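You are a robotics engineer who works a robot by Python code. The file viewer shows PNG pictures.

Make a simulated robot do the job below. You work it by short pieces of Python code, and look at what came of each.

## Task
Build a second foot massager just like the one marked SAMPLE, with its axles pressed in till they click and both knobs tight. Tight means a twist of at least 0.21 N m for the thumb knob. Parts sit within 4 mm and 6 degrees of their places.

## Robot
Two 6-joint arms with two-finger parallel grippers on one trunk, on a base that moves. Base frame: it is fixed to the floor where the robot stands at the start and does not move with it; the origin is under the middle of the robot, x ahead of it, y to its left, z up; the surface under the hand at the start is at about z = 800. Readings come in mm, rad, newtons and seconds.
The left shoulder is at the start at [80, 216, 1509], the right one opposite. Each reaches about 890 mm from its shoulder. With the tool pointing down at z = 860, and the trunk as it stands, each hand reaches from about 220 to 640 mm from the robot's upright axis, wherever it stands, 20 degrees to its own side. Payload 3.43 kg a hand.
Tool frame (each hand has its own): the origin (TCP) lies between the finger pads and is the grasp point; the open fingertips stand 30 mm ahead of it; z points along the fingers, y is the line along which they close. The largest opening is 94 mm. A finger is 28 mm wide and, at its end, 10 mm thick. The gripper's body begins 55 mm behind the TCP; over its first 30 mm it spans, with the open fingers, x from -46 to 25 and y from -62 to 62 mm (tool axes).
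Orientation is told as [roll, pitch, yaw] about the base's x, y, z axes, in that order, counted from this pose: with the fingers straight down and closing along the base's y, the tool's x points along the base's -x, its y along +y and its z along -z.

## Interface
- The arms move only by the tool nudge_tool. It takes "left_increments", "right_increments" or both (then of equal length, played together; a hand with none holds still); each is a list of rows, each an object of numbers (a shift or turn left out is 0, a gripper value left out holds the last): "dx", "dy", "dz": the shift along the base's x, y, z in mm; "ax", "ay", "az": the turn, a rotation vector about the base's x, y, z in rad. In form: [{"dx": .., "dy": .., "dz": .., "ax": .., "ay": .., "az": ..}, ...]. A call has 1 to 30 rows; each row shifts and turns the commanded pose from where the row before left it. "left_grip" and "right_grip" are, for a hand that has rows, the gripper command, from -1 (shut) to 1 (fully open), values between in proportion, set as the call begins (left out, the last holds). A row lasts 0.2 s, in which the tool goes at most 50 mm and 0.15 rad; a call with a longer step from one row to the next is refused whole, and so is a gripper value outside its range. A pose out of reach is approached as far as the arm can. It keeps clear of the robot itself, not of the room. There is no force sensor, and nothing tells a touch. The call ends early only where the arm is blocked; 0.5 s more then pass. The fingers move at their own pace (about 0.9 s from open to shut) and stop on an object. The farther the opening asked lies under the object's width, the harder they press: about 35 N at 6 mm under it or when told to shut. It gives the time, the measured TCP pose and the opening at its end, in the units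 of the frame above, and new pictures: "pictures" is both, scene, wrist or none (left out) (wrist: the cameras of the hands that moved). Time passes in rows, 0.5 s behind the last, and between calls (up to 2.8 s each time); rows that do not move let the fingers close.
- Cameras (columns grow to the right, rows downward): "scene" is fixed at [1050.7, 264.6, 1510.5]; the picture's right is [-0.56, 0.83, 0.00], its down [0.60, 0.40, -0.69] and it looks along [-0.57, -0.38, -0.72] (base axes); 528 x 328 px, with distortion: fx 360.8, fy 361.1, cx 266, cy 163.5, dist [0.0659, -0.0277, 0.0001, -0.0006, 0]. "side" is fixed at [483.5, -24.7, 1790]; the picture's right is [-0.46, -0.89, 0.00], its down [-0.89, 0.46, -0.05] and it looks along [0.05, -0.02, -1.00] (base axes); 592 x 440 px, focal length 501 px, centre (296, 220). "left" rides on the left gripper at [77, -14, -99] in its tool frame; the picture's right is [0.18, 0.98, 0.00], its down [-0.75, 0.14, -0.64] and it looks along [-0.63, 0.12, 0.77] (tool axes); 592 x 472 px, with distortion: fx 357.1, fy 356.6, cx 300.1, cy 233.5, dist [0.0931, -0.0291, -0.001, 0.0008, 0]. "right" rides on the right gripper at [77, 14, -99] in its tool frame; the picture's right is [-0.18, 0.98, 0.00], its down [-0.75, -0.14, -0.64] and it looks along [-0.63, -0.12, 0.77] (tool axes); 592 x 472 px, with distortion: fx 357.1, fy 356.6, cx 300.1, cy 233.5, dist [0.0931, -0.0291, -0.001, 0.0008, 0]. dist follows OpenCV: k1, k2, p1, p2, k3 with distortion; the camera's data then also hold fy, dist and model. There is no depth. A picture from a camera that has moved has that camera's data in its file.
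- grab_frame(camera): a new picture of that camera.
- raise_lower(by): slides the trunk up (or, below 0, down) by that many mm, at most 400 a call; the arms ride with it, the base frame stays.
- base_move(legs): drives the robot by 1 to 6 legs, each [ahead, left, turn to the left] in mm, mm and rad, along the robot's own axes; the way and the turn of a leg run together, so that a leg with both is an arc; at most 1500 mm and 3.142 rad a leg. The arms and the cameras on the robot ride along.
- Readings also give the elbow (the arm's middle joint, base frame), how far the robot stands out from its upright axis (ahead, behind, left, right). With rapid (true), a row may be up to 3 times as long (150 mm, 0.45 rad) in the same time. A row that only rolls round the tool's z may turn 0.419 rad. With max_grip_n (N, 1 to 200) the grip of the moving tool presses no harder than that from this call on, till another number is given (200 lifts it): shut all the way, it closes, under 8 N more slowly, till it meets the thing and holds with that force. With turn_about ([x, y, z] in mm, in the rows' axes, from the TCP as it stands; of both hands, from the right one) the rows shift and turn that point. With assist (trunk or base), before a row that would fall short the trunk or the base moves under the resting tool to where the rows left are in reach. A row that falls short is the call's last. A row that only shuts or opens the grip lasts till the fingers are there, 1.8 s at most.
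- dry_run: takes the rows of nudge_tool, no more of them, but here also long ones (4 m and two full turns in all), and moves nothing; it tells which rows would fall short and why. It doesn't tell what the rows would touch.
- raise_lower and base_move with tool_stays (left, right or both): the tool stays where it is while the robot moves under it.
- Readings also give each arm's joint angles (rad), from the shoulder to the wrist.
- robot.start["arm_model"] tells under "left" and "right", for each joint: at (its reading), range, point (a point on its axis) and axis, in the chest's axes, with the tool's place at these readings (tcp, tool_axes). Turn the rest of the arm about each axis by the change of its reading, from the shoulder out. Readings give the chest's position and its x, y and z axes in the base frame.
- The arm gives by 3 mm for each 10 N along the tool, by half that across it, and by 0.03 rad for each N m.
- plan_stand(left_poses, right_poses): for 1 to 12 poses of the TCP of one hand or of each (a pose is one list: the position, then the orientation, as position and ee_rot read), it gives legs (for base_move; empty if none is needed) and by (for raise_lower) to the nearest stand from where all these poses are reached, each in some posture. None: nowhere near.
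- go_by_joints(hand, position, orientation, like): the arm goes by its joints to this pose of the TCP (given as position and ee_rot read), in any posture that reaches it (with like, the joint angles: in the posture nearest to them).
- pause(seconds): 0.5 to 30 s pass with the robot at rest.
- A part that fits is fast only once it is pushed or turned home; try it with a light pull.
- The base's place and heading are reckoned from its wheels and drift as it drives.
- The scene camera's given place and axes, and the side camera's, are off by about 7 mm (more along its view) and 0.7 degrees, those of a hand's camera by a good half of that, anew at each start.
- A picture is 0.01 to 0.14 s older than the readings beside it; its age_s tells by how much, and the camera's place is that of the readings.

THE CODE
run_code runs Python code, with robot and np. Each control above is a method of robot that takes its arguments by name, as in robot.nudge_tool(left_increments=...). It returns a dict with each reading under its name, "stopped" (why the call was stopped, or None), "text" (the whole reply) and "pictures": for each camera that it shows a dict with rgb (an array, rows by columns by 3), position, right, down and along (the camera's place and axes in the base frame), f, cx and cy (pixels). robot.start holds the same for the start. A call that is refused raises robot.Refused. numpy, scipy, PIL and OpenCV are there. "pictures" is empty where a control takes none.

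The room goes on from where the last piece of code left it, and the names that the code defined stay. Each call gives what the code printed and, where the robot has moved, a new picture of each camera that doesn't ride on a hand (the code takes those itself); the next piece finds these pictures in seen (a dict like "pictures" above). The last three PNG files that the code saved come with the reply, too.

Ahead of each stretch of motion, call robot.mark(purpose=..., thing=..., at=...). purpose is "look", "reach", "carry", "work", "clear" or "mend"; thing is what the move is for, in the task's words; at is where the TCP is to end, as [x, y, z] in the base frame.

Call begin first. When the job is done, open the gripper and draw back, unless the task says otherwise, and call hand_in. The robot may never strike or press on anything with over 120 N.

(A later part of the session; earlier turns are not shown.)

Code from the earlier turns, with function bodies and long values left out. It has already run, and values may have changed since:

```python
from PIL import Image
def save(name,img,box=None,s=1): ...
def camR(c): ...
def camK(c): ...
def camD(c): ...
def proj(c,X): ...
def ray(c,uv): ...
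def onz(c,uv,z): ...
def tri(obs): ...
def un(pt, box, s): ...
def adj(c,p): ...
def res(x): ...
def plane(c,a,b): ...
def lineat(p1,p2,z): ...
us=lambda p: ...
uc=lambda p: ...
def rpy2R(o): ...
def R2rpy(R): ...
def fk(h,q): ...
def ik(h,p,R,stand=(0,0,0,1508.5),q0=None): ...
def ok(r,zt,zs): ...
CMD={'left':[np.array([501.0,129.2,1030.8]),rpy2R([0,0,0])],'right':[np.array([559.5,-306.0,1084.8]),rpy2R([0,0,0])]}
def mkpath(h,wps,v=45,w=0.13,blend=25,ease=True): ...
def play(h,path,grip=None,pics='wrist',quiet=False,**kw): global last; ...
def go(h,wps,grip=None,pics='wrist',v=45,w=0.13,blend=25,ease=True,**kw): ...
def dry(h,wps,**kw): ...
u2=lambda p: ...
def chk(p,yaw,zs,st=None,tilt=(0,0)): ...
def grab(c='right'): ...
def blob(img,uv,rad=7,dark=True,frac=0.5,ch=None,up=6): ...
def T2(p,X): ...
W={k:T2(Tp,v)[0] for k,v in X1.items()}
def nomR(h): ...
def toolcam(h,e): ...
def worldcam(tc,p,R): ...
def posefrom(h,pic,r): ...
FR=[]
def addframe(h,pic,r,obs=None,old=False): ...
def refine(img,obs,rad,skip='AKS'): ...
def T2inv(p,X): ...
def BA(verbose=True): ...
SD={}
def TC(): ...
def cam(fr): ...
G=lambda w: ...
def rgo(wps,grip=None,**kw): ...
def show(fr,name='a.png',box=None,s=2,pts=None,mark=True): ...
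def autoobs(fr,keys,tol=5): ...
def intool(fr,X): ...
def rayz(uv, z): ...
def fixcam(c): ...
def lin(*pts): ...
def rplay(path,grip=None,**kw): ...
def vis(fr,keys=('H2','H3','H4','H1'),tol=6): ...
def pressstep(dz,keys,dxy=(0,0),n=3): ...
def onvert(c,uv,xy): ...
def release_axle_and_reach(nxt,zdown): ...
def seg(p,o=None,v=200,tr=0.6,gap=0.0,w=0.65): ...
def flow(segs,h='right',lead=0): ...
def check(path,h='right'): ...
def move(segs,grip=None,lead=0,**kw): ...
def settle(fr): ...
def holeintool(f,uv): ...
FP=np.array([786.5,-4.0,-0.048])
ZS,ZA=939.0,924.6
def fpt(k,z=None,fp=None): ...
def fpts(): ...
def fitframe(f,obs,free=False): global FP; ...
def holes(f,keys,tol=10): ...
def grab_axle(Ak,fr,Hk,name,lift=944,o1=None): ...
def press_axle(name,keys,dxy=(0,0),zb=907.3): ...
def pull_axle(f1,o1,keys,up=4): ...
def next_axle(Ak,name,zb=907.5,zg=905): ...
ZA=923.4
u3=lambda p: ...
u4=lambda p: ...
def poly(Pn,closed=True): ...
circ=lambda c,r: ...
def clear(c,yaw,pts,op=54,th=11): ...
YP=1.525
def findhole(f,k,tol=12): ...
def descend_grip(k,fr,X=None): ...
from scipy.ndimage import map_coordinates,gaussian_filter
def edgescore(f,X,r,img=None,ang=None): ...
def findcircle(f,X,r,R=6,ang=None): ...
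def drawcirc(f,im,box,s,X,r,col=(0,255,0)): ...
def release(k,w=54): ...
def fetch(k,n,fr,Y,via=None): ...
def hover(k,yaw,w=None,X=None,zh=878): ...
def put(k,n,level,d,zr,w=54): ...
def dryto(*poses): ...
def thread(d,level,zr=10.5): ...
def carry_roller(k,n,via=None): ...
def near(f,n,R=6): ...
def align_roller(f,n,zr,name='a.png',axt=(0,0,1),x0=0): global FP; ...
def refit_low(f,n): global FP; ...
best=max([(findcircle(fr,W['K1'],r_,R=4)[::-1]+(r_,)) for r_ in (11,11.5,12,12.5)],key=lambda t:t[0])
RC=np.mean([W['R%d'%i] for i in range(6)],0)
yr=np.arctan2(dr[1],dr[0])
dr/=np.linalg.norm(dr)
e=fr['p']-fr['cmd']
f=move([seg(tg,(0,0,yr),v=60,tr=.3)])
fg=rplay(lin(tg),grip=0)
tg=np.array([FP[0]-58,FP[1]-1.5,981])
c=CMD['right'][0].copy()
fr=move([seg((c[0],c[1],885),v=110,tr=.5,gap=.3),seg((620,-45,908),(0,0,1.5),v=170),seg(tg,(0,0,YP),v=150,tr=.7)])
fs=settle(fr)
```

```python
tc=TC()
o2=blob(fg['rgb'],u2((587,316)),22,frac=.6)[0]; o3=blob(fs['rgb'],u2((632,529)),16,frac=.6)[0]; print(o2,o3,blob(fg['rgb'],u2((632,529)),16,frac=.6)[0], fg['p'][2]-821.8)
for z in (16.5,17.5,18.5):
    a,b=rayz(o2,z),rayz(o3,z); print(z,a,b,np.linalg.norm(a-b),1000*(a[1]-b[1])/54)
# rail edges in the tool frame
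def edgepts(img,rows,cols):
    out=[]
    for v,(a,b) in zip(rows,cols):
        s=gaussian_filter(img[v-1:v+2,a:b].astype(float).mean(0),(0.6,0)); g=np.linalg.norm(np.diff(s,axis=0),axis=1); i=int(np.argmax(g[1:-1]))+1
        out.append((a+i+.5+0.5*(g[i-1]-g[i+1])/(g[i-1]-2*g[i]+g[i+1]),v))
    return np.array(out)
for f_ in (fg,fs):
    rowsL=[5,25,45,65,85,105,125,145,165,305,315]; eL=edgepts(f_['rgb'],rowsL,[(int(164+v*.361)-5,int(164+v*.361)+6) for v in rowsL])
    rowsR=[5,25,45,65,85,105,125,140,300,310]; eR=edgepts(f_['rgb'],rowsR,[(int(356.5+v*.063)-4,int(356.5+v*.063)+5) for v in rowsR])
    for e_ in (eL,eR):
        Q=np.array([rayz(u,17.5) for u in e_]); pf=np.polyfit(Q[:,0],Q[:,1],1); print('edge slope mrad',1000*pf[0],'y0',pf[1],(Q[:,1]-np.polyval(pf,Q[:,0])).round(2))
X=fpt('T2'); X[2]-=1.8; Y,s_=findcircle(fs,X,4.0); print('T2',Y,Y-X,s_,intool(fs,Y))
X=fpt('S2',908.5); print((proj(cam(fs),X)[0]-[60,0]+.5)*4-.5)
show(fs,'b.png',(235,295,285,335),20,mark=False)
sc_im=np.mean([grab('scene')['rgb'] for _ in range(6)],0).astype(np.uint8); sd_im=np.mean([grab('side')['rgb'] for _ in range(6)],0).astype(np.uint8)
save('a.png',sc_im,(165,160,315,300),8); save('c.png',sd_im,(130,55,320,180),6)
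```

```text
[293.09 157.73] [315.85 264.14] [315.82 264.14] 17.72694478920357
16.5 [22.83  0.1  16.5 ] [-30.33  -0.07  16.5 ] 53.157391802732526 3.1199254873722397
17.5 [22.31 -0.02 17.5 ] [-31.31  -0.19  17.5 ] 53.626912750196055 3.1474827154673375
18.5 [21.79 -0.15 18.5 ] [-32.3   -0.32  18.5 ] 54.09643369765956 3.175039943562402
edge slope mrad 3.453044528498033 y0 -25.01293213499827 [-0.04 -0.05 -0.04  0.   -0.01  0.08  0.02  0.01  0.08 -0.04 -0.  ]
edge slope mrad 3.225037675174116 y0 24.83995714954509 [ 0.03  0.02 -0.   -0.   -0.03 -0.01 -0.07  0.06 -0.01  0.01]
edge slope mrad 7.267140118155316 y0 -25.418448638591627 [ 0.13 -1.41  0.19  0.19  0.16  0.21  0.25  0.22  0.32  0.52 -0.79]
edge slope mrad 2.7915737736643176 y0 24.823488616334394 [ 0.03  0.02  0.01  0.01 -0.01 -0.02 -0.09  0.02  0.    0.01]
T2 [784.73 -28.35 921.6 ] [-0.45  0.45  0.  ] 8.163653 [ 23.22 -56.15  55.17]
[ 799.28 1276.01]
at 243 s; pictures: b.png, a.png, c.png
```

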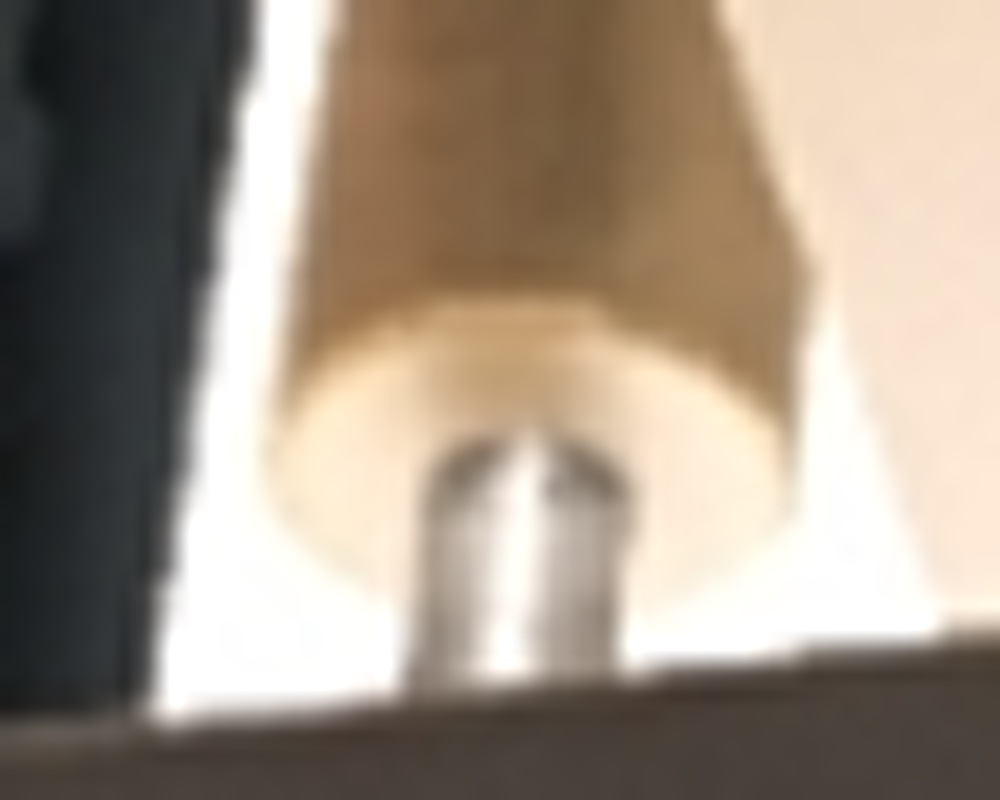

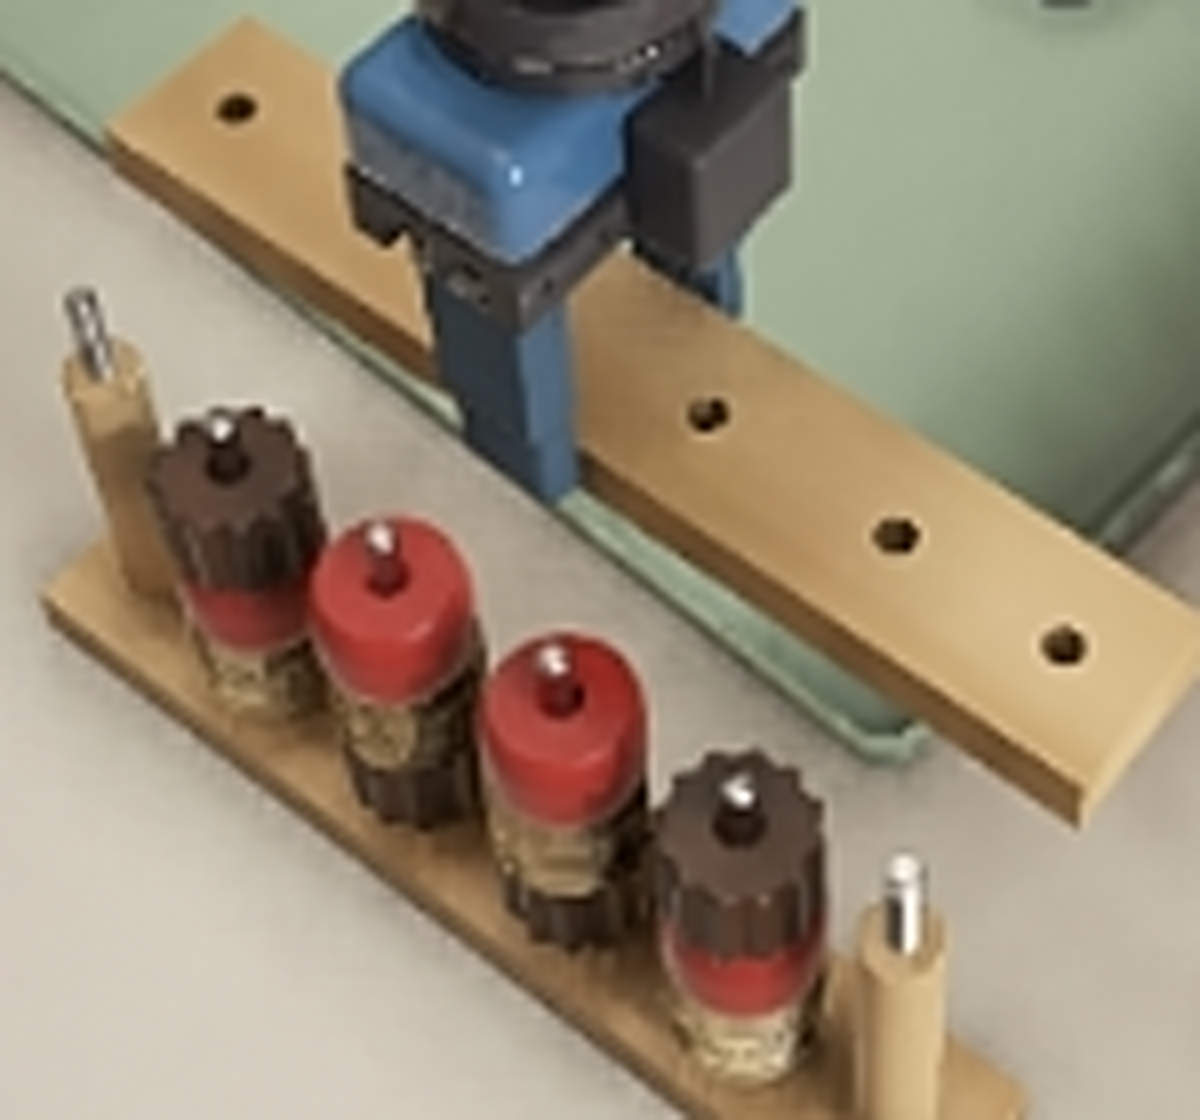

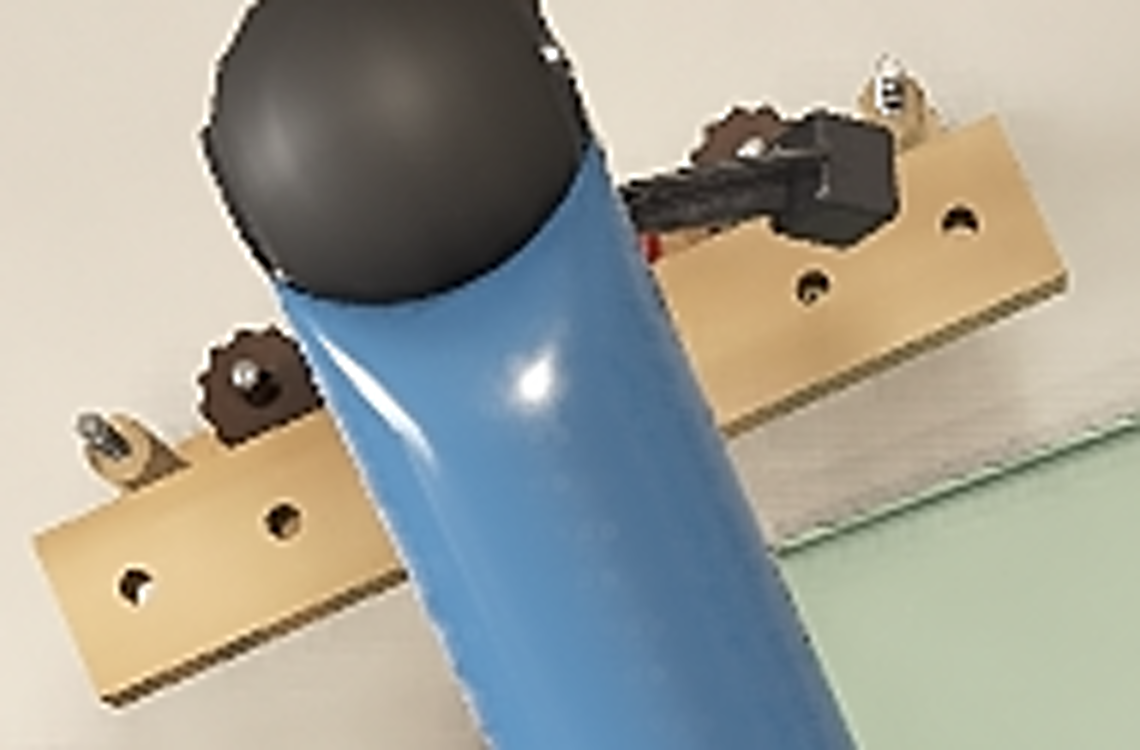

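```python
P2=onz(cam(fs),un((529,480),(235,295),20),908.5)[0]; T2w=Y
dirf=(P2-T2w)[:2]; print('dist',np.linalg.norm(dirf)); yawf=-np.arctan2(dirf[0],dirf[1])
FP=np.r_[T2w[:2]+27*np.array([-np.sin(yawf),np.cos(yawf)]),yawf]; print('frame',FP*[1,1,1000])
def railpts(f,zt=18.1):
    r2=np.array([22.0,-0.08,zt]); u=np.array([-1,-0.0031,0])
    return np.array([f['p']+f['R']@(r2+u*(s+27)) for s in (-126,-81,-27,27,81,126)])
RP=railpts(fs); dv=RP[5]-RP[0]; yawr=-np.arctan2(dv[0],dv[1]); print('rail',RP.mean(0),1000*yawr,'end z',RP[[0,5],2],R2rpy(fs['R'])*1000)
def lineyaw(Q): 
    pf=np.polyfit(Q[:,1],Q[:,0],1); return -1000*pf[0]
cs=fixcam('scene'); cd=fixcam('side'); v8=lambda p:un(p,(165,160),8); v6=lambda p:un(p,(130,55),6)
Qr=np.array([onz(cs,v8(p),RP[i,2])[0] for i,p in ((0,(236,107)),(3,(707,413)),(4,(896,536)),(5,(1063,647)))])
Qf=np.array([onz(cs,v8(p),z)[0] for p,z in (((80,297),ZS),((222,425),ZA),((380,535),ZA),((553,657),ZA),((738,790),ZA),((905,868),ZS))])
print('scene rail',lineyaw(Qr),(Qr-RP[[0,3,4,5]])[:,:2].round(1).tolist()); FQ=np.array([fpt(k) for k in ('S1','T1','T2','T3','T4','S2')]); print('scene frame',lineyaw(Qf),(Qf-FQ)[:,:2].round(1).tolist())
Qr=np.array([onz(cd,v6(p),RP[i,2])[0] for i,p in ((0,(960,224)),(1,(813,288)),(4,(283,521)),(5,(135,587)))])
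Qf=np.array([onz(cd,v6(p),z)[0] for p,z in (((889,68),ZS),((752,153),ZA),((245,373),ZA),((90,422),ZS))])
print('side rail',lineyaw(Qr),(Qr-RP[[0,1,4,5]])[:,:2].round(1).tolist()); print('side frame',lineyaw(Qf),(Qf-FQ[[0,1,4,5]])[:,:2].round(1).tolist())
```

```text
dist 152.6637409020376
frame [785.86  -1.38 -41.75]
rail [730.25   2.67 958.68] -50.31183822583424 end z [959.36 957.99] [   2.93    5.43 1523.58]
scene rail -49.908964552426376 [[-0.5, -2.0], [-0.6, -0.9], [-0.7, -0.4], [-0.4, -0.1]]
scene frame -40.864684373117356 [[-0.4, -1.2], [-0.7, -0.4], [-0.8, -1.7], [-0.7, -1.3], [-0.2, -0.6], [-1.1, -0.8]]
side rail -49.66540871937979 [[0.6, -0.5], [0.8, -0.5], [0.7, -0.2], [0.5, 0.1]]
side frame -46.86141432408663 [[-0.3, -1.1], [-1.4, -0.8], [0.3, -1.1], [0.3, -1.8]]
at 243 s; pictures: none, as the robot has not moved
```

```python
fs0=fs; RP0=RP.copy()
c=CMD['right'][0].copy(); dxy=FP[:2]-RP.mean(0)[:2]
o=R2rpy(CMD['right'][1])+[0,0,0.0085]
fr=move([seg(c+[8,0,4],v=40,tr=.3),seg(c+[dxy[0],dxy[1],4],o,v=70,tr=.6,gap=.3),seg(c+[dxy[0],dxy[1],0],v=20,tr=.3)])
```

```text
t 244.6 n 8 cmd [784.03  -7.38 981.  ] err [ 1.87 -0.52 -3.8 ] roterr mrad [ 1.   -0.04 -0.5 ] w 49.5 chest z 1383.9
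at 245 s; pictures: scene, side
```

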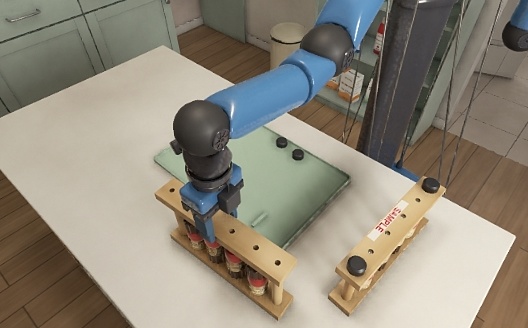

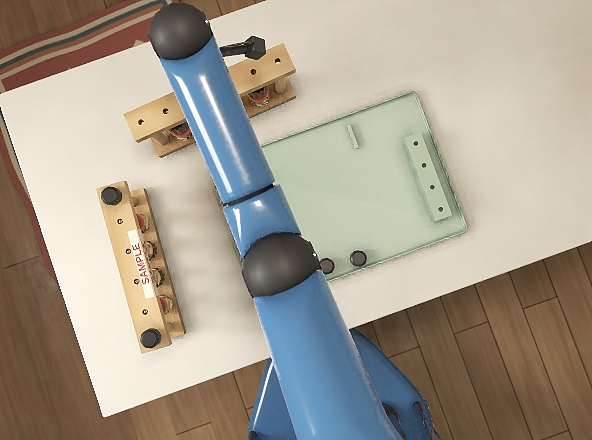

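```python
fs=settle(fr)
for f_ in (fr,fs):
    RP=railpts(f_); print('by readings: rail-frame',(RP-FQ)[[0,5]])
sc2=np.mean([grab('scene')['rgb'] for _ in range(6)],0).astype(np.uint8)
def sc_holes(im,RPx,idx):
    return np.array([onz(cs,blob(im,proj(cs,RPx[i])[0],5,frac=.55)[0],RPx[i,2])[0] for i in idx])
idx=[0,3,4,5]
A0=sc_holes(sc_im,RP0,idx)-RP0[idx]; A1=sc_holes(sc2,RP,idx)
print('bias before',A0[:,:2].round(1).tolist()); print('scene: rail-frame',(A1-A0-FQ[idx])[:,:2].round(1).tolist())
show(fs,'a.png',pts=fpts()); save('b.png',sc2,(150,165,310,315),7)
```

```text
settled by [ 0.08 -0.13  0.26]
by readings: rail-frame [[ 0.13 -1.46 20.62]
 [-0.16 -1.45 20.69]]
by readings: rail-frame [[ 0.14 -1.6  20.95]
 [-0.03 -1.59 20.88]]
bias before [[-0.1, -1.5], [-0.2, -0.5], [-0.7, -0.4], [-0.6, 0.0]]
scene: rail-frame [[0.4, -1.4], [0.3, -1.0], [0.8, -1.6], [0.7, -1.3]]
at 245 s; pictures: a.png, b.png
```

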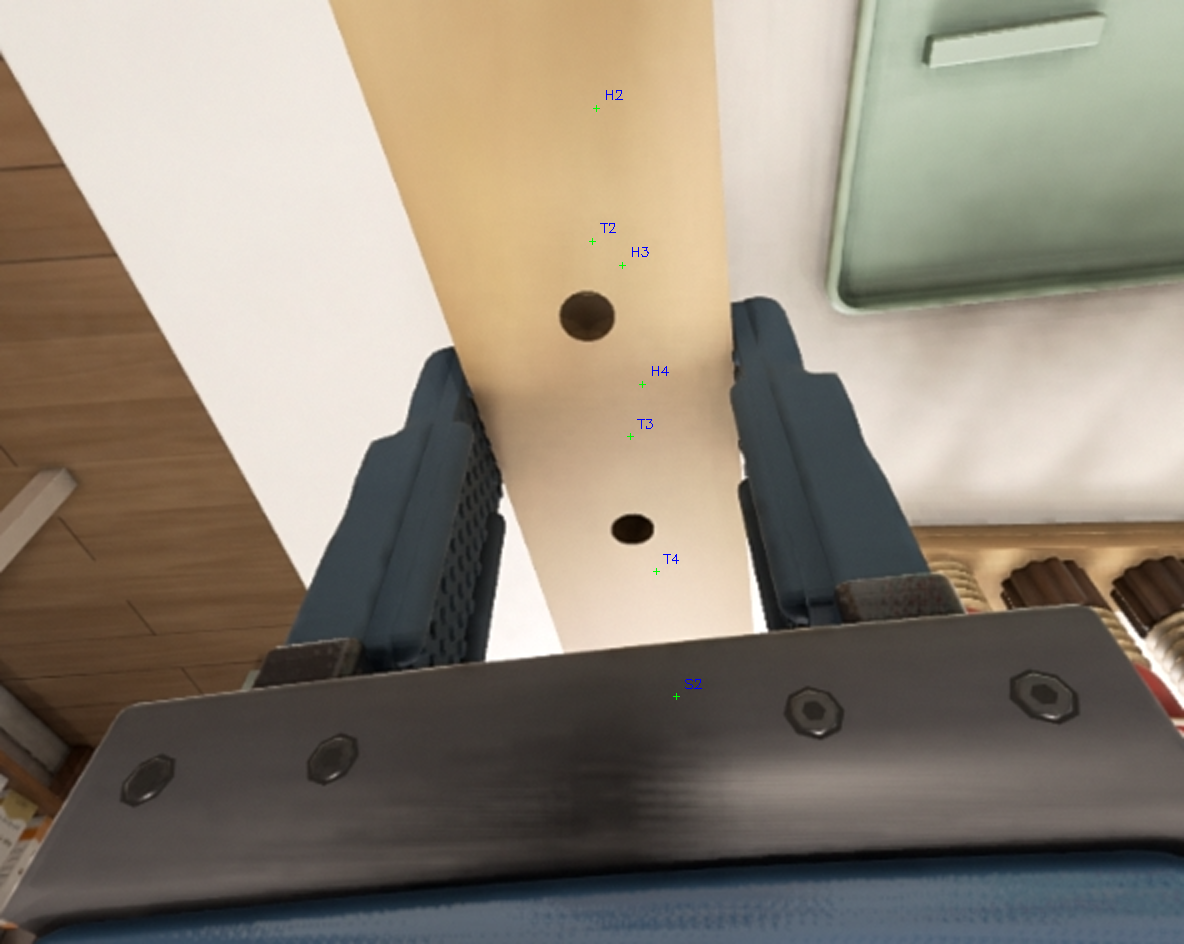

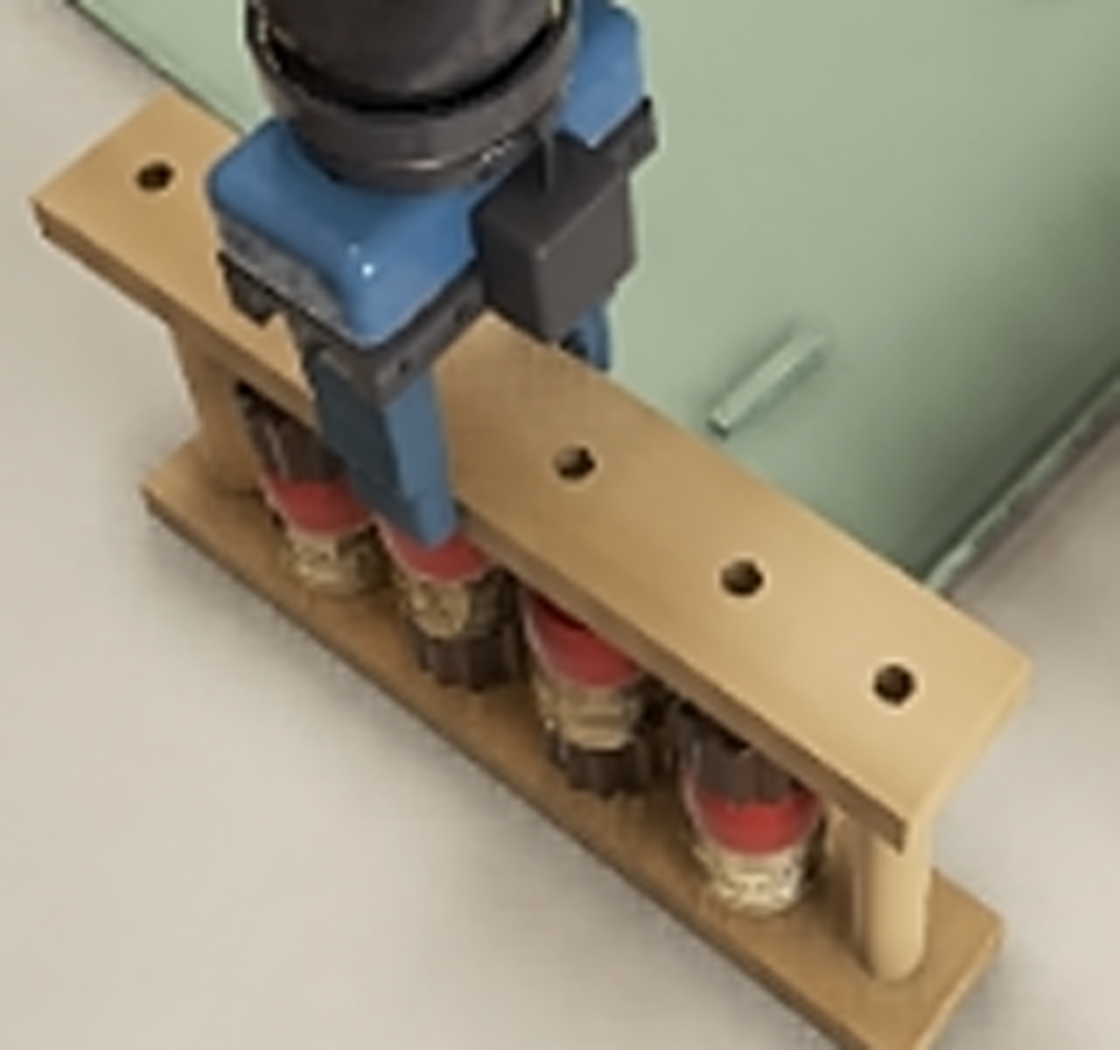

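```python
robot.mark(purpose='carry',thing='top rail',at=[FP[0],FP[1]-4,943])
c=CMD['right'][0]+[-0.3,1.4,0]
f1=move([seg(c-[0,0,2],v=8,tr=.3,gap=.6),seg(c-[0,0,12],v=14,tr=.2)])
e=f1['p']-f1['cmd']; print(e,last['chest axes'][2], blob(f1['rgb'],o2,22,frac=.6)[0]-o2, blob(f1['rgb'],o3,16,frac=.6)[0]-o3)
if e[2]<-1.5:
    f2=move([seg(c-[0,0,36.5],v=22,tr=.3)])
    print(f2['p'],railpts(f2)[[0,5]],last['chest axes'][2])
show(FR[-1],'a.png',mark=False)
```

```text
t 246.4 n 7 cmd [783.73  -5.98 969.  ] err [ 0.37  0.18 -1.6 ] roterr mrad [ 1.07  1.96 -0.5 ] w 49.5 chest z 1383.9 
[ 0.27  0.97 -1.84] [0.0005, 0.0, 1.0] [-0.   -0.01] [0.01 0.04]
t 247.9 n 7 cmd [783.73  -5.98 944.5 ] err [1.77 0.48 0.1 ] roterr mrad [ 1.   -0.04 -0.5 ] w 49.5 chest z 1384.0 
[784.65  -4.88 944.7 ] [[ 779.84 -125.76  926.44]
 [ 790.17  126.03  926.77]] [-0.0001, -0.0001, 1.0]
at 248 s; pictures: scene, side, a.png
```

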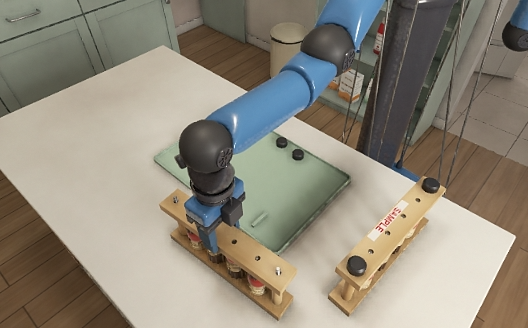

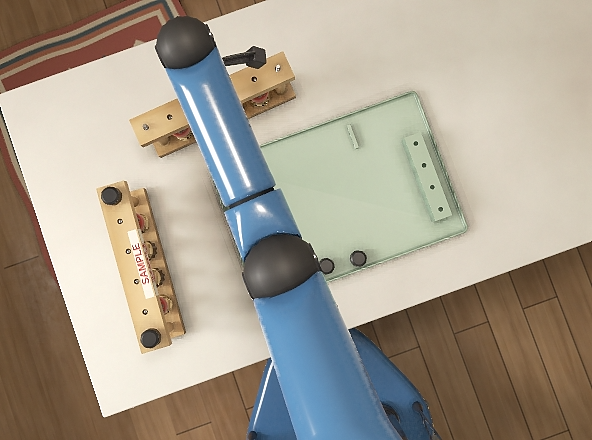

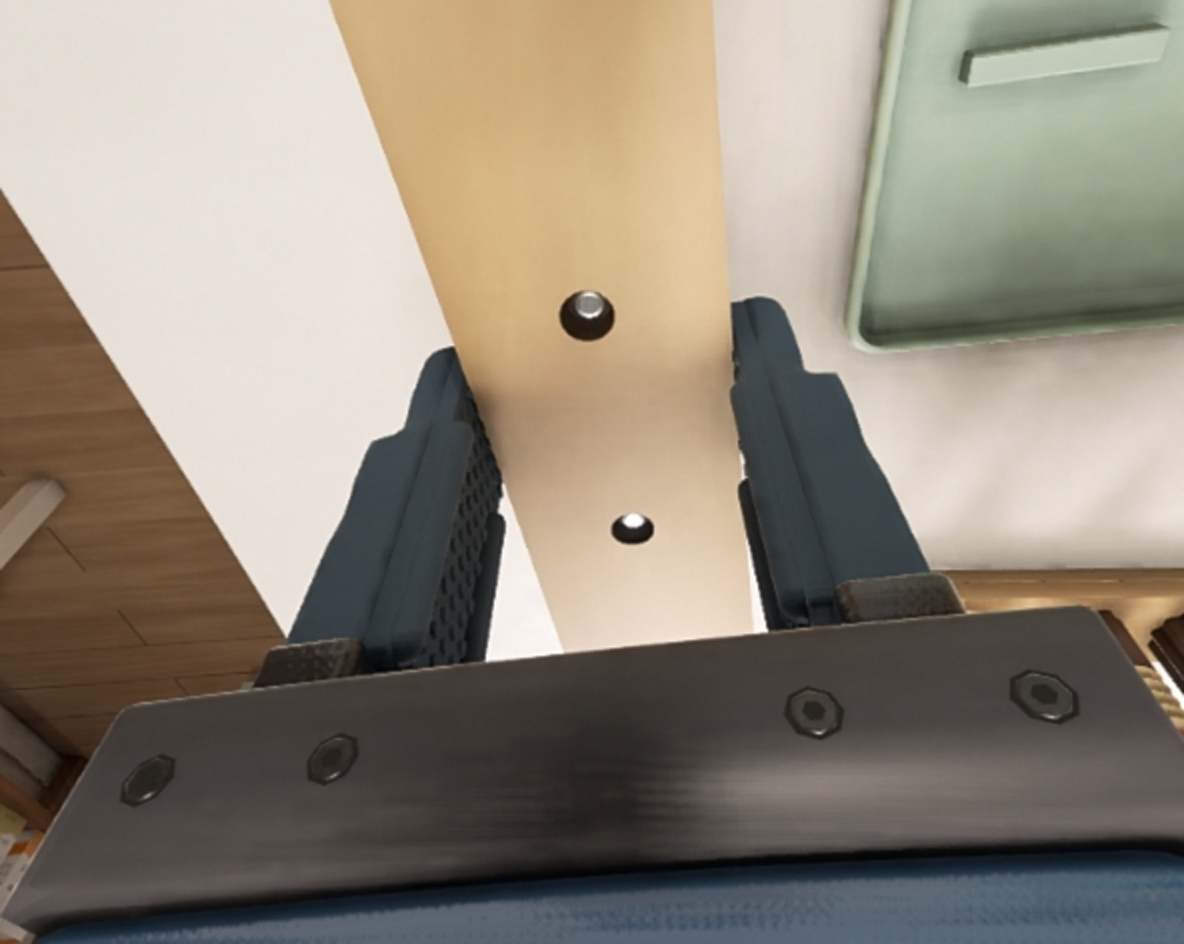

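```python
robot.mark(purpose='work',thing='top rail: seat it on the posts',at=[FP[0],FP[1]-4,944])
c=CMD['right'][0]+[0,0,-3.5]
f3=move([seg(c,v=15,tr=.2)]); print(f3['p'],last['chest axes'][2])
robot.mark(purpose='clear',thing='top rail',at=[FP[0],FP[1]-4,975])
f4=rplay(lin(c+[0,0,2],c+[0,0,4],c+[0,0,4]),grip=64)
save('a.png',np.concatenate([f_['rgb'][135:285,270:335] for f_ in (f2,f3,f4)],1),None,6)
```

```text
t 248.5 n 2 cmd [783.73  -5.98 941.  ] err [1.67 0.48 3.6 ] roterr mrad [ 0.96 -1.04 -0.5 ] w 49.5 chest z 1384.3 
[784.6   -4.88 944.71] [-0.0008, -0.0002, 1.0]
t 249.4 n 3 cmd [783.73  -5.98 945.  ] err [ 2.27 -1.02 -1.5 ] roterr mrad [ 1.   -0.04 -0.5 ] w 64.5 chest z 1384.4
at 249 s; pictures: scene, side, a.png
```

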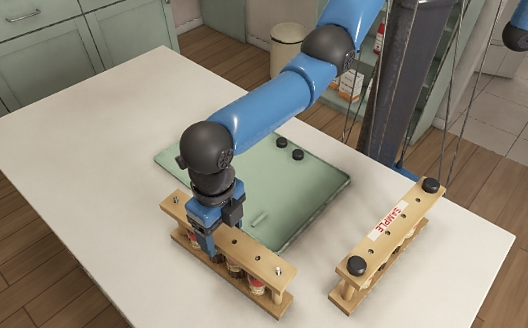

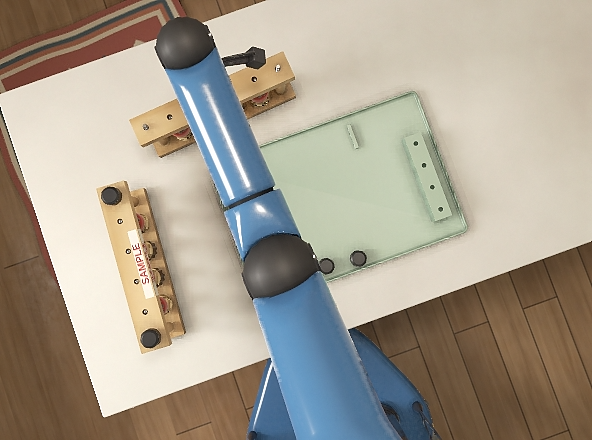

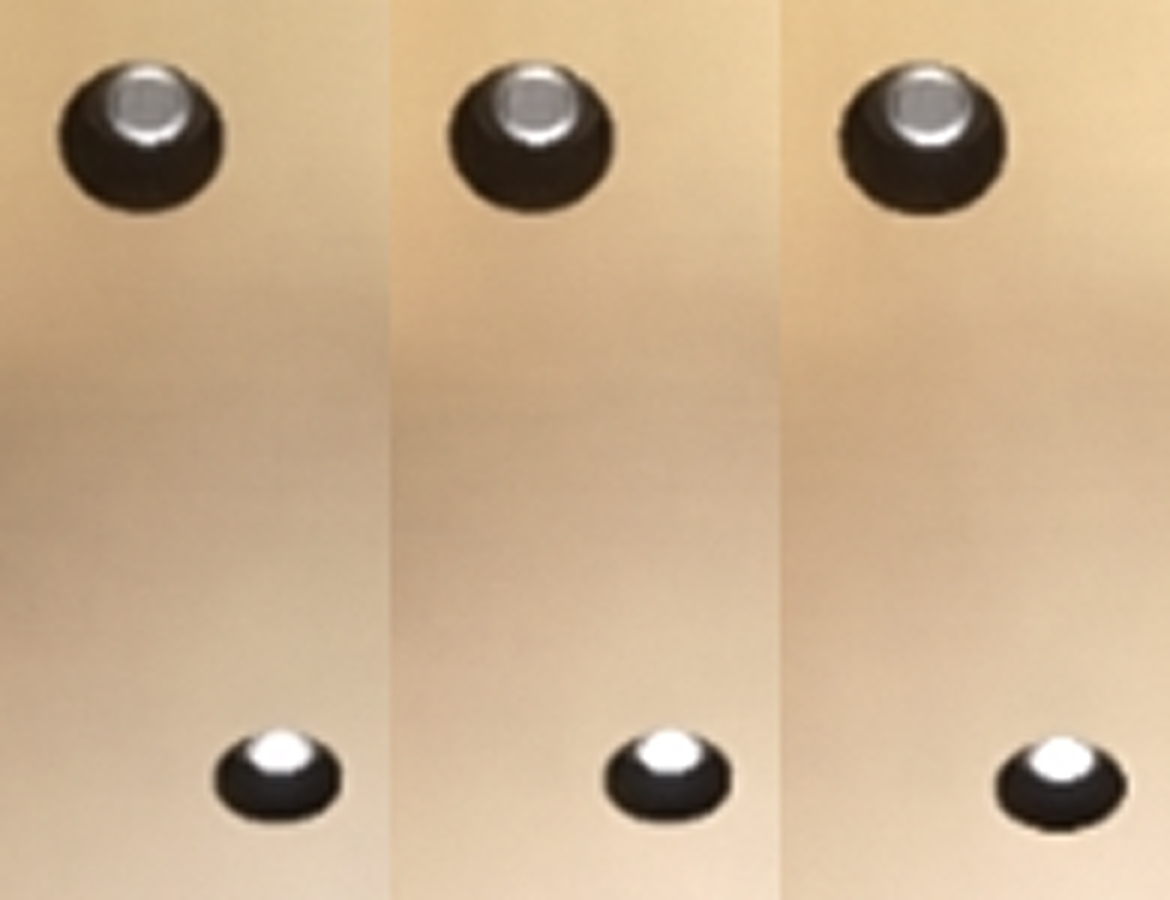

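```python
ZT=926.6
c=CMD['right'][0].copy(); X=W['K1']; yk=-0.12
robot.mark(purpose='reach',thing='first knob',at=[X[0],X[1],836])
sg=[seg((c[0],c[1],972),v=120,tr=.4,gap=0.45),seg((c[0]-72,c[1]+2,972),v=190,tr=.5,gap=0.05),seg((600,-45,912),(0,0,1.0),v=190,w=.7),seg((X[0],X[1],864),(0,0,yk),v=190,w=.7)]
fr=move(sg)
show(fr,'a.png',(130,40,520,320),3)
```

```text
t 253.7 n 19 cmd [ 413.66 -113.47  864.  ] err [ 0.84 -0.33 -2.9 ] roterr mrad [2.46 3.73 2.  ] w 64.5 chest z 1384.4
at 254 s; pictures: scene, side, a.png
```

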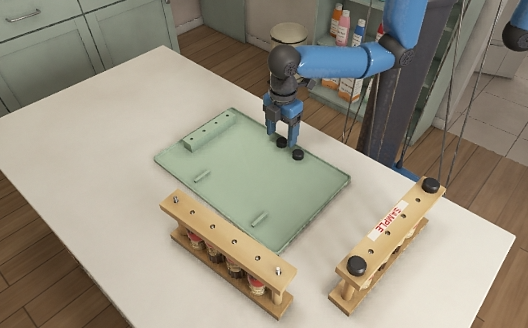

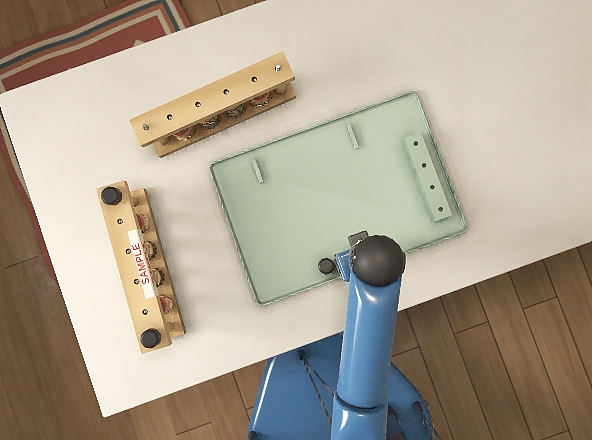

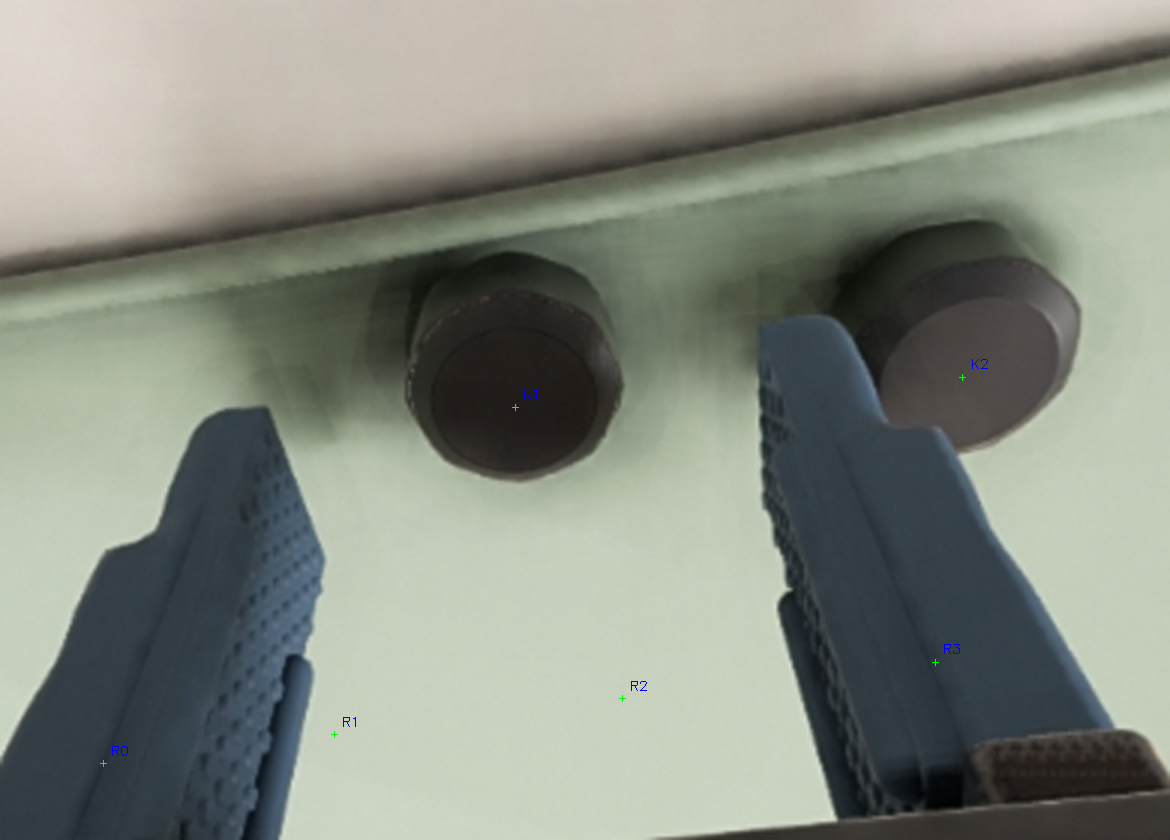

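```python
fr['obs']['K1']=np.array(un((515,400),(130,40),3)); fr['obs']['K2']=np.array(un((968,377),(130,40),3))
frh=[f_ for f_ in FR if 'R3' in f_['obs'] and 'R2' in f_['obs']][-1]; frh['obs']['K1']=np.array(u2((925,132)))
BA(); print(W['K1'],SD['K1'],W['K2'],fr['p']-fr['cmd'])
box=(230,100,370,220); im=show(dict(fr,rgb=np.clip(fr['rgb'].astype(float)*2,0,255).astype(np.uint8)),None,box,7,mark=False)
drawcirc(fr,im,box,7,W['K1'],12); drawcirc(fr,im,box,7,W['K1']-[0,0,3.5],16); drawcirc(fr,im,box,7,W['K1']-[0,0,16],16,(255,0,255)); Image.fromarray(im).save('a.png')
box=(390,0,520,125); im=show(frh,None,box,7,mark=False)
drawcirc(frh,im,box,7,W['K1'],12); drawcirc(frh,im,box,7,W['K1']-[0,0,3.5],16); drawcirc(frh,im,box,7,W['K1']-[0,0,16],16,(255,0,255)); Image.fromarray(im).save('b.png')
```

```text
rms 0.48 right mount [ 4.37  0.02  2.3   5.37  2.09 -4.33] sd [0.31 0.18 1.18 1.   1.51 0.9 ] g [ 13.48  29.34  24.18 -62.96  39.08  21.46   0.39]
outliers []
[ 412.23 -113.14  819.96] [0.37 0.3  1.27] [427.93 -50.88 819.97] [ 1.17  0.76 -3.22]
at 254 s; pictures: a.png, b.png
```

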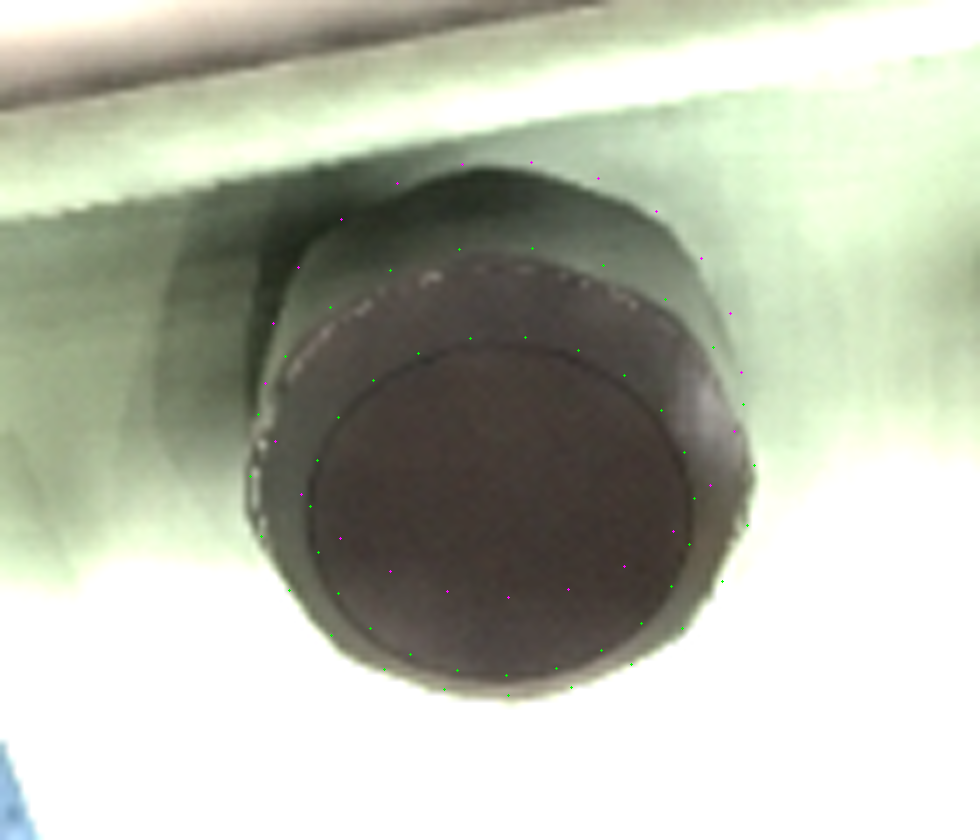

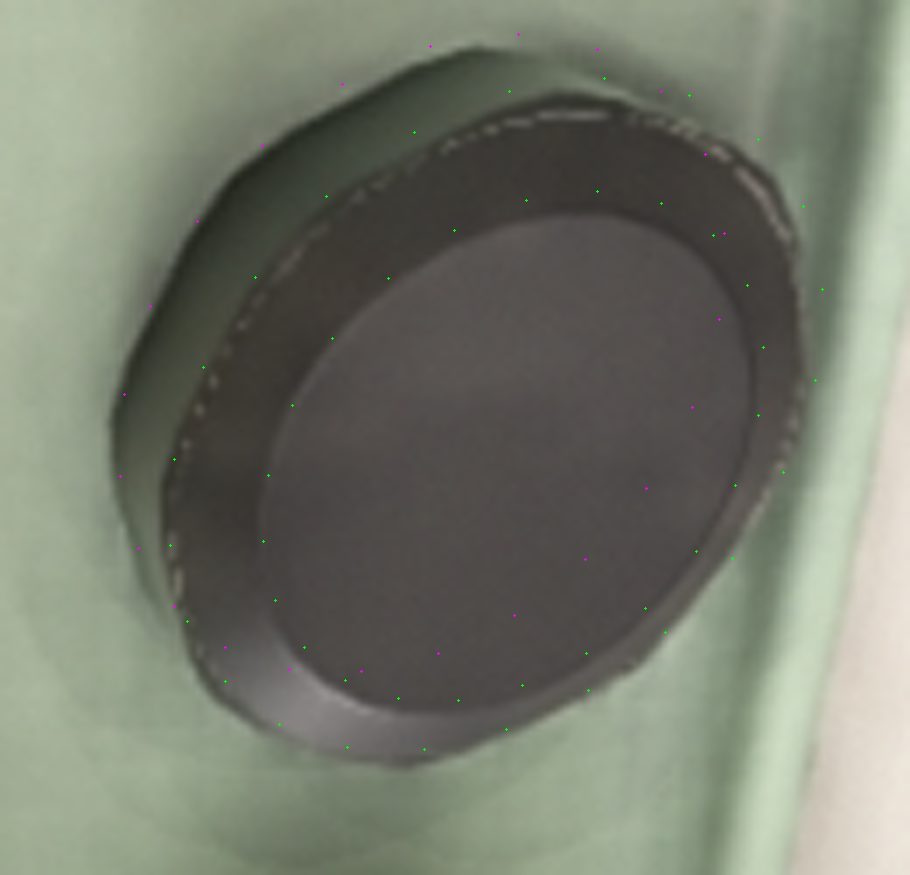

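```python
cK=cam(fr); pts=onz(cK,[un(p,(230,100),7) for p in [(246,490),(757,480),(492,252),(510,702),(682,632),(340,650),(680,318)]],816.5)
for p in pts: v=p-W['K1']; print(np.hypot(*v[:2]).round(1),np.degrees(np.arctan2(v[1],v[0])).round(1),(np.degrees(np.arctan2(v[1],v[0]))%45).round(1))
rim=onz(cK,[un(p,(230,100),7) for p in [(0,218),(700,98)]],804); print(rim); n_=np.array([(rim[1]-rim[0])[1],-(rim[1]-rim[0])[0]]); n_/=np.linalg.norm(n_); print((W['K1']-rim[0])[:2]@n_,(W['K2']-rim[0])[:2]@n_,n_)
rim=onz(cK,[un(p,(230,100),7) for p in [(0,108),(590,5)]],811); print((W['K1']-rim[0])[:2]@n_)
pts=onz(cK,[un(p,(130,40),3) for p in [(1027,258),(1081,315),(1063,385),(940,262)]],816.5)
for p in pts: v=p-W['K2']; print('K2',np.hypot(*v[:2]).round(1),(np.degrees(np.arctan2(v[1],v[0]))%45).round(1))
```

```text
16.3 -106.0 29.0
16.2 74.5 29.5
15.7 165.2 30.2
16.5 -15.2 29.8
16.2 30.6 30.6
16.4 -58.4 31.6
15.7 119.7 29.7
[[ 391.22 -140.37  804.  ]
 [ 396.78  -95.62  804.  ]]
17.495891355352583 25.406130041306426 [ 0.99 -0.12]
26.76271147498012
K2 16.4 12.5
K2 16.0 10.7
K2 15.8 15.5
K2 16.9 6.9
at 254 s; pictures: none, as the robot has not moved
```

```python
e=fr['p']-fr['cmd']; X=W['K1']; tg=np.array([X[0]+0.3-e[0],X[1]-e[1],839.2])
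f=move([seg((tg[0],tg[1],858),(0,0,0.06),v=30,tr=.3,gap=.3),seg(tg,v=45,tr=.3)],grip=43); print(f['p'],last['chest axes'][2])
assert f['p'][2]<838.8
fg=rplay(lin(tg),grip=0)
box=(230,120,380,260); im=show(dict(fg,rgb=np.clip(fg['rgb'].astype(float)*2,0,255).astype(np.uint8)),None,box,6,mark=False)
Y,s_=findcircle(fg,W['K1'],12,R=3); drawcirc(fg,im,box,6,Y,12); Image.fromarray(im).save('a.png'); print(Y,s_,intool(fg,Y),fg['p'])
```

```text
t 255.2 n 6 cmd [ 411.36 -113.9   839.2 ] err [ 1.04  0.7  -1.8 ] roterr mrad [ 1.82  3.11 -3.  ] w 42.7 chest z 1384.4 
[ 412.67 -112.33  838.2 ] [0.0, 0.0001, 1.0]
t 256.2 n 1 cmd [ 411.36 -113.9   839.2 ] err [ 1.24  0.5  -2.2 ] roterr mrad [ 1.82  3.11 -3.  ] w 29.8 chest z 1384.4 
[ 415.23 -111.64  819.96] 4.6277766 [-2.48  0.74 17.84] [ 412.86 -112.54  837.8 ]
at 256 s; pictures: scene, side, a.png
```

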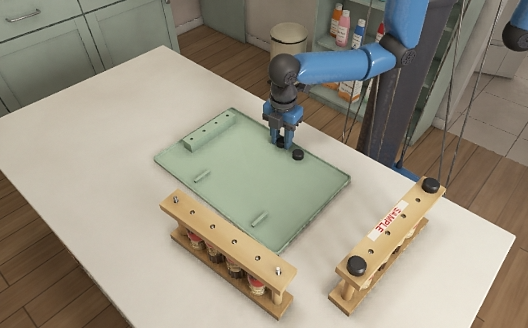

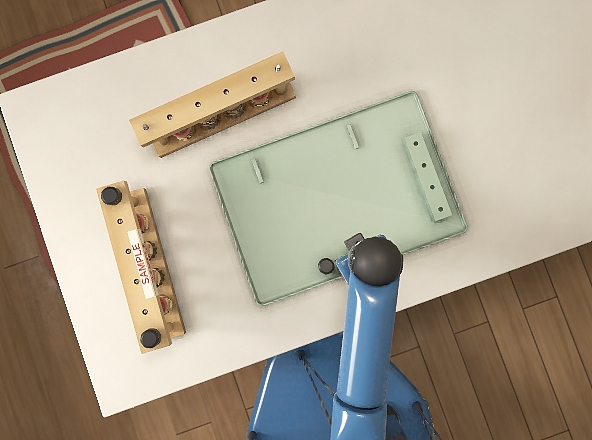

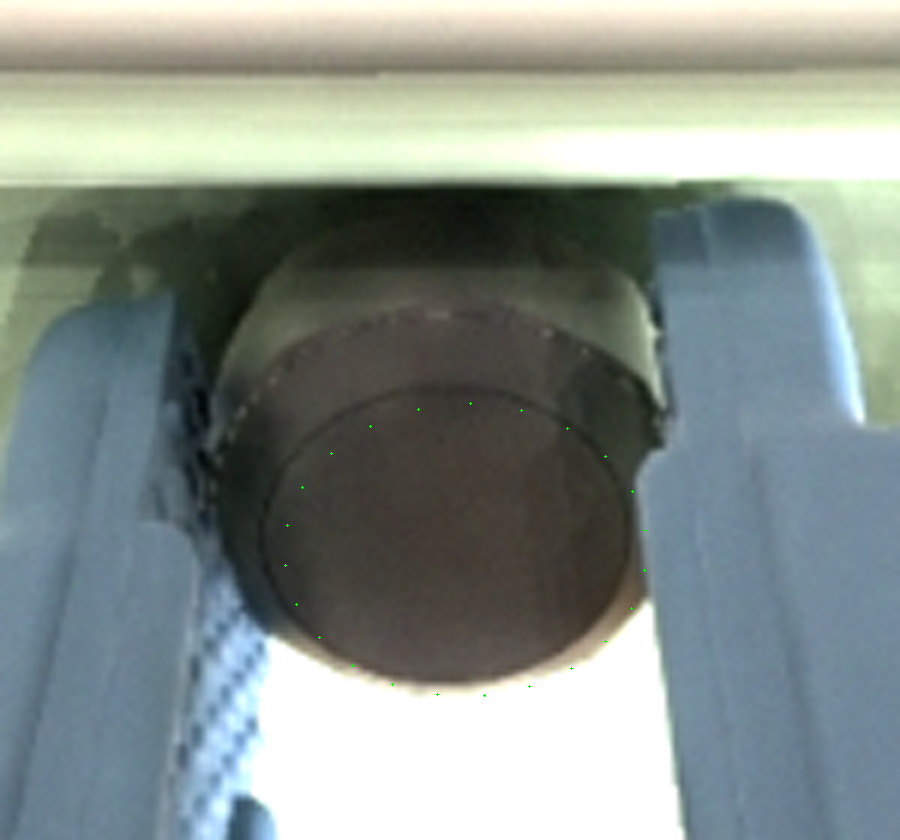

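```python
def circfit(Q):
    A=np.c_[2*Q[:,:2],np.ones(len(Q))]; s=np.linalg.lstsq(A,(Q[:,:2]**2).sum(1),rcond=None)[0]; return s[:2],np.sqrt(s[2]+s[:2]@s[:2])
zk=17.4
KT,rr=circfit(np.array([rayz(un(p,(230,120),6),zk) for p in [(260,535),(632,532),(446,386),(446,684)]])); print(KT,rr)
fitframe(f4,{},) if False else None
S=fpt('S1'); yw=2.55; tx=rpy2R((0,0,yw))[:,0]; tg=S-22*tx; tg[2]=982; tg[:2]-=[1,0]
robot.mark(purpose='carry',thing='first knob',at=[S[0],S[1],970])
c=CMD['right'][0].copy()
fr=move([seg((c[0],c[1],878),v=110,tr=.4,gap=.3),seg((600,-115,905),(0,0,1.45),v=190,w=.72),seg((705,-115,982),(0,0,2.25),v=150,w=.72),seg(tg,(0,0,yw),v=110,w=.72)])
print(last['text'])
```

```text
[-0.78 -0.24] 12.139472064280747
t 261.2 n 23 cmd [ 761.34 -115.    982.  ] err [ 1.76  1.   -3.2 ] roterr mrad [-1.39 -0.27 -6.  ] w 29.8 chest z 1384.4 
t: 261.2
left_position: [-227.3, 597.8, 883.0]
left_ee_rot: [-0.001, -0.002, 0.129]
left_gripper_width: 93.9
left_joint angles: [1.073, -0.161, 0.0, 2.056, 0.003, -1.895, -1.773]
left_elbow: [-123.7, 301.7, 1021.4]
right_position: [763.1, -114.0, 978.8]
right_ee_rot: [0.001, 0.001, 2.544]
right_gripper_width: 29.8
right_joint angles: [1.072, 0.761, 0.0, 1.042, 0.0, -1.803, -2.789]
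right_elbow: [457.1, -37.1, 1147.4]
right joints allow a turn about the tool's z of: [5.76, -0.175]
trunk travel left (down, up): [-714.0, 126.0]
robot x, y, heading: [-26.3, 115.3, 0.831]
stands out: [416.0, 379.0, 531.0, 842.0]
chest position: [-26.2, 117.1, 1384.4]
chest axes: [[0.676, 0.7369, -0.0001], [-0.7369, 0.676, 0.0001], [0.0002, 0.0, 1.0]]
at 261 s; pictures: scene, side
```

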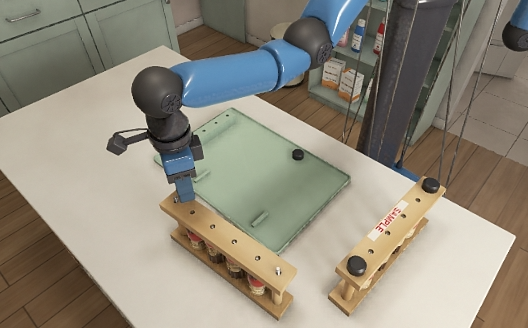

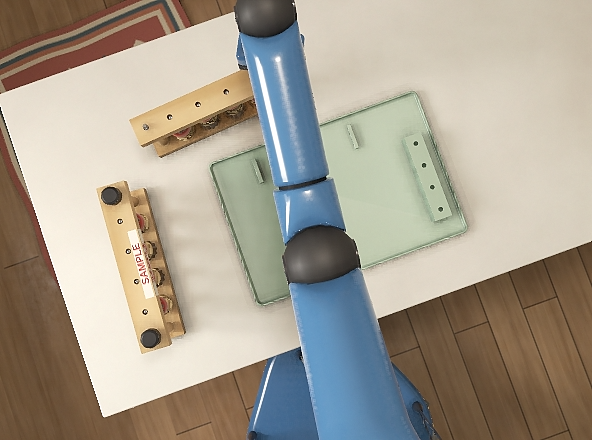

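```python
fs=settle(fr)
show(fs,'a.png',pts=fpts()); show(fs,'b.png',(240,70,380,250),6,pts=fpts())
```

```text
settled by [0.22 1.63 0.31]
at 261 s; pictures: a.png, b.png
```

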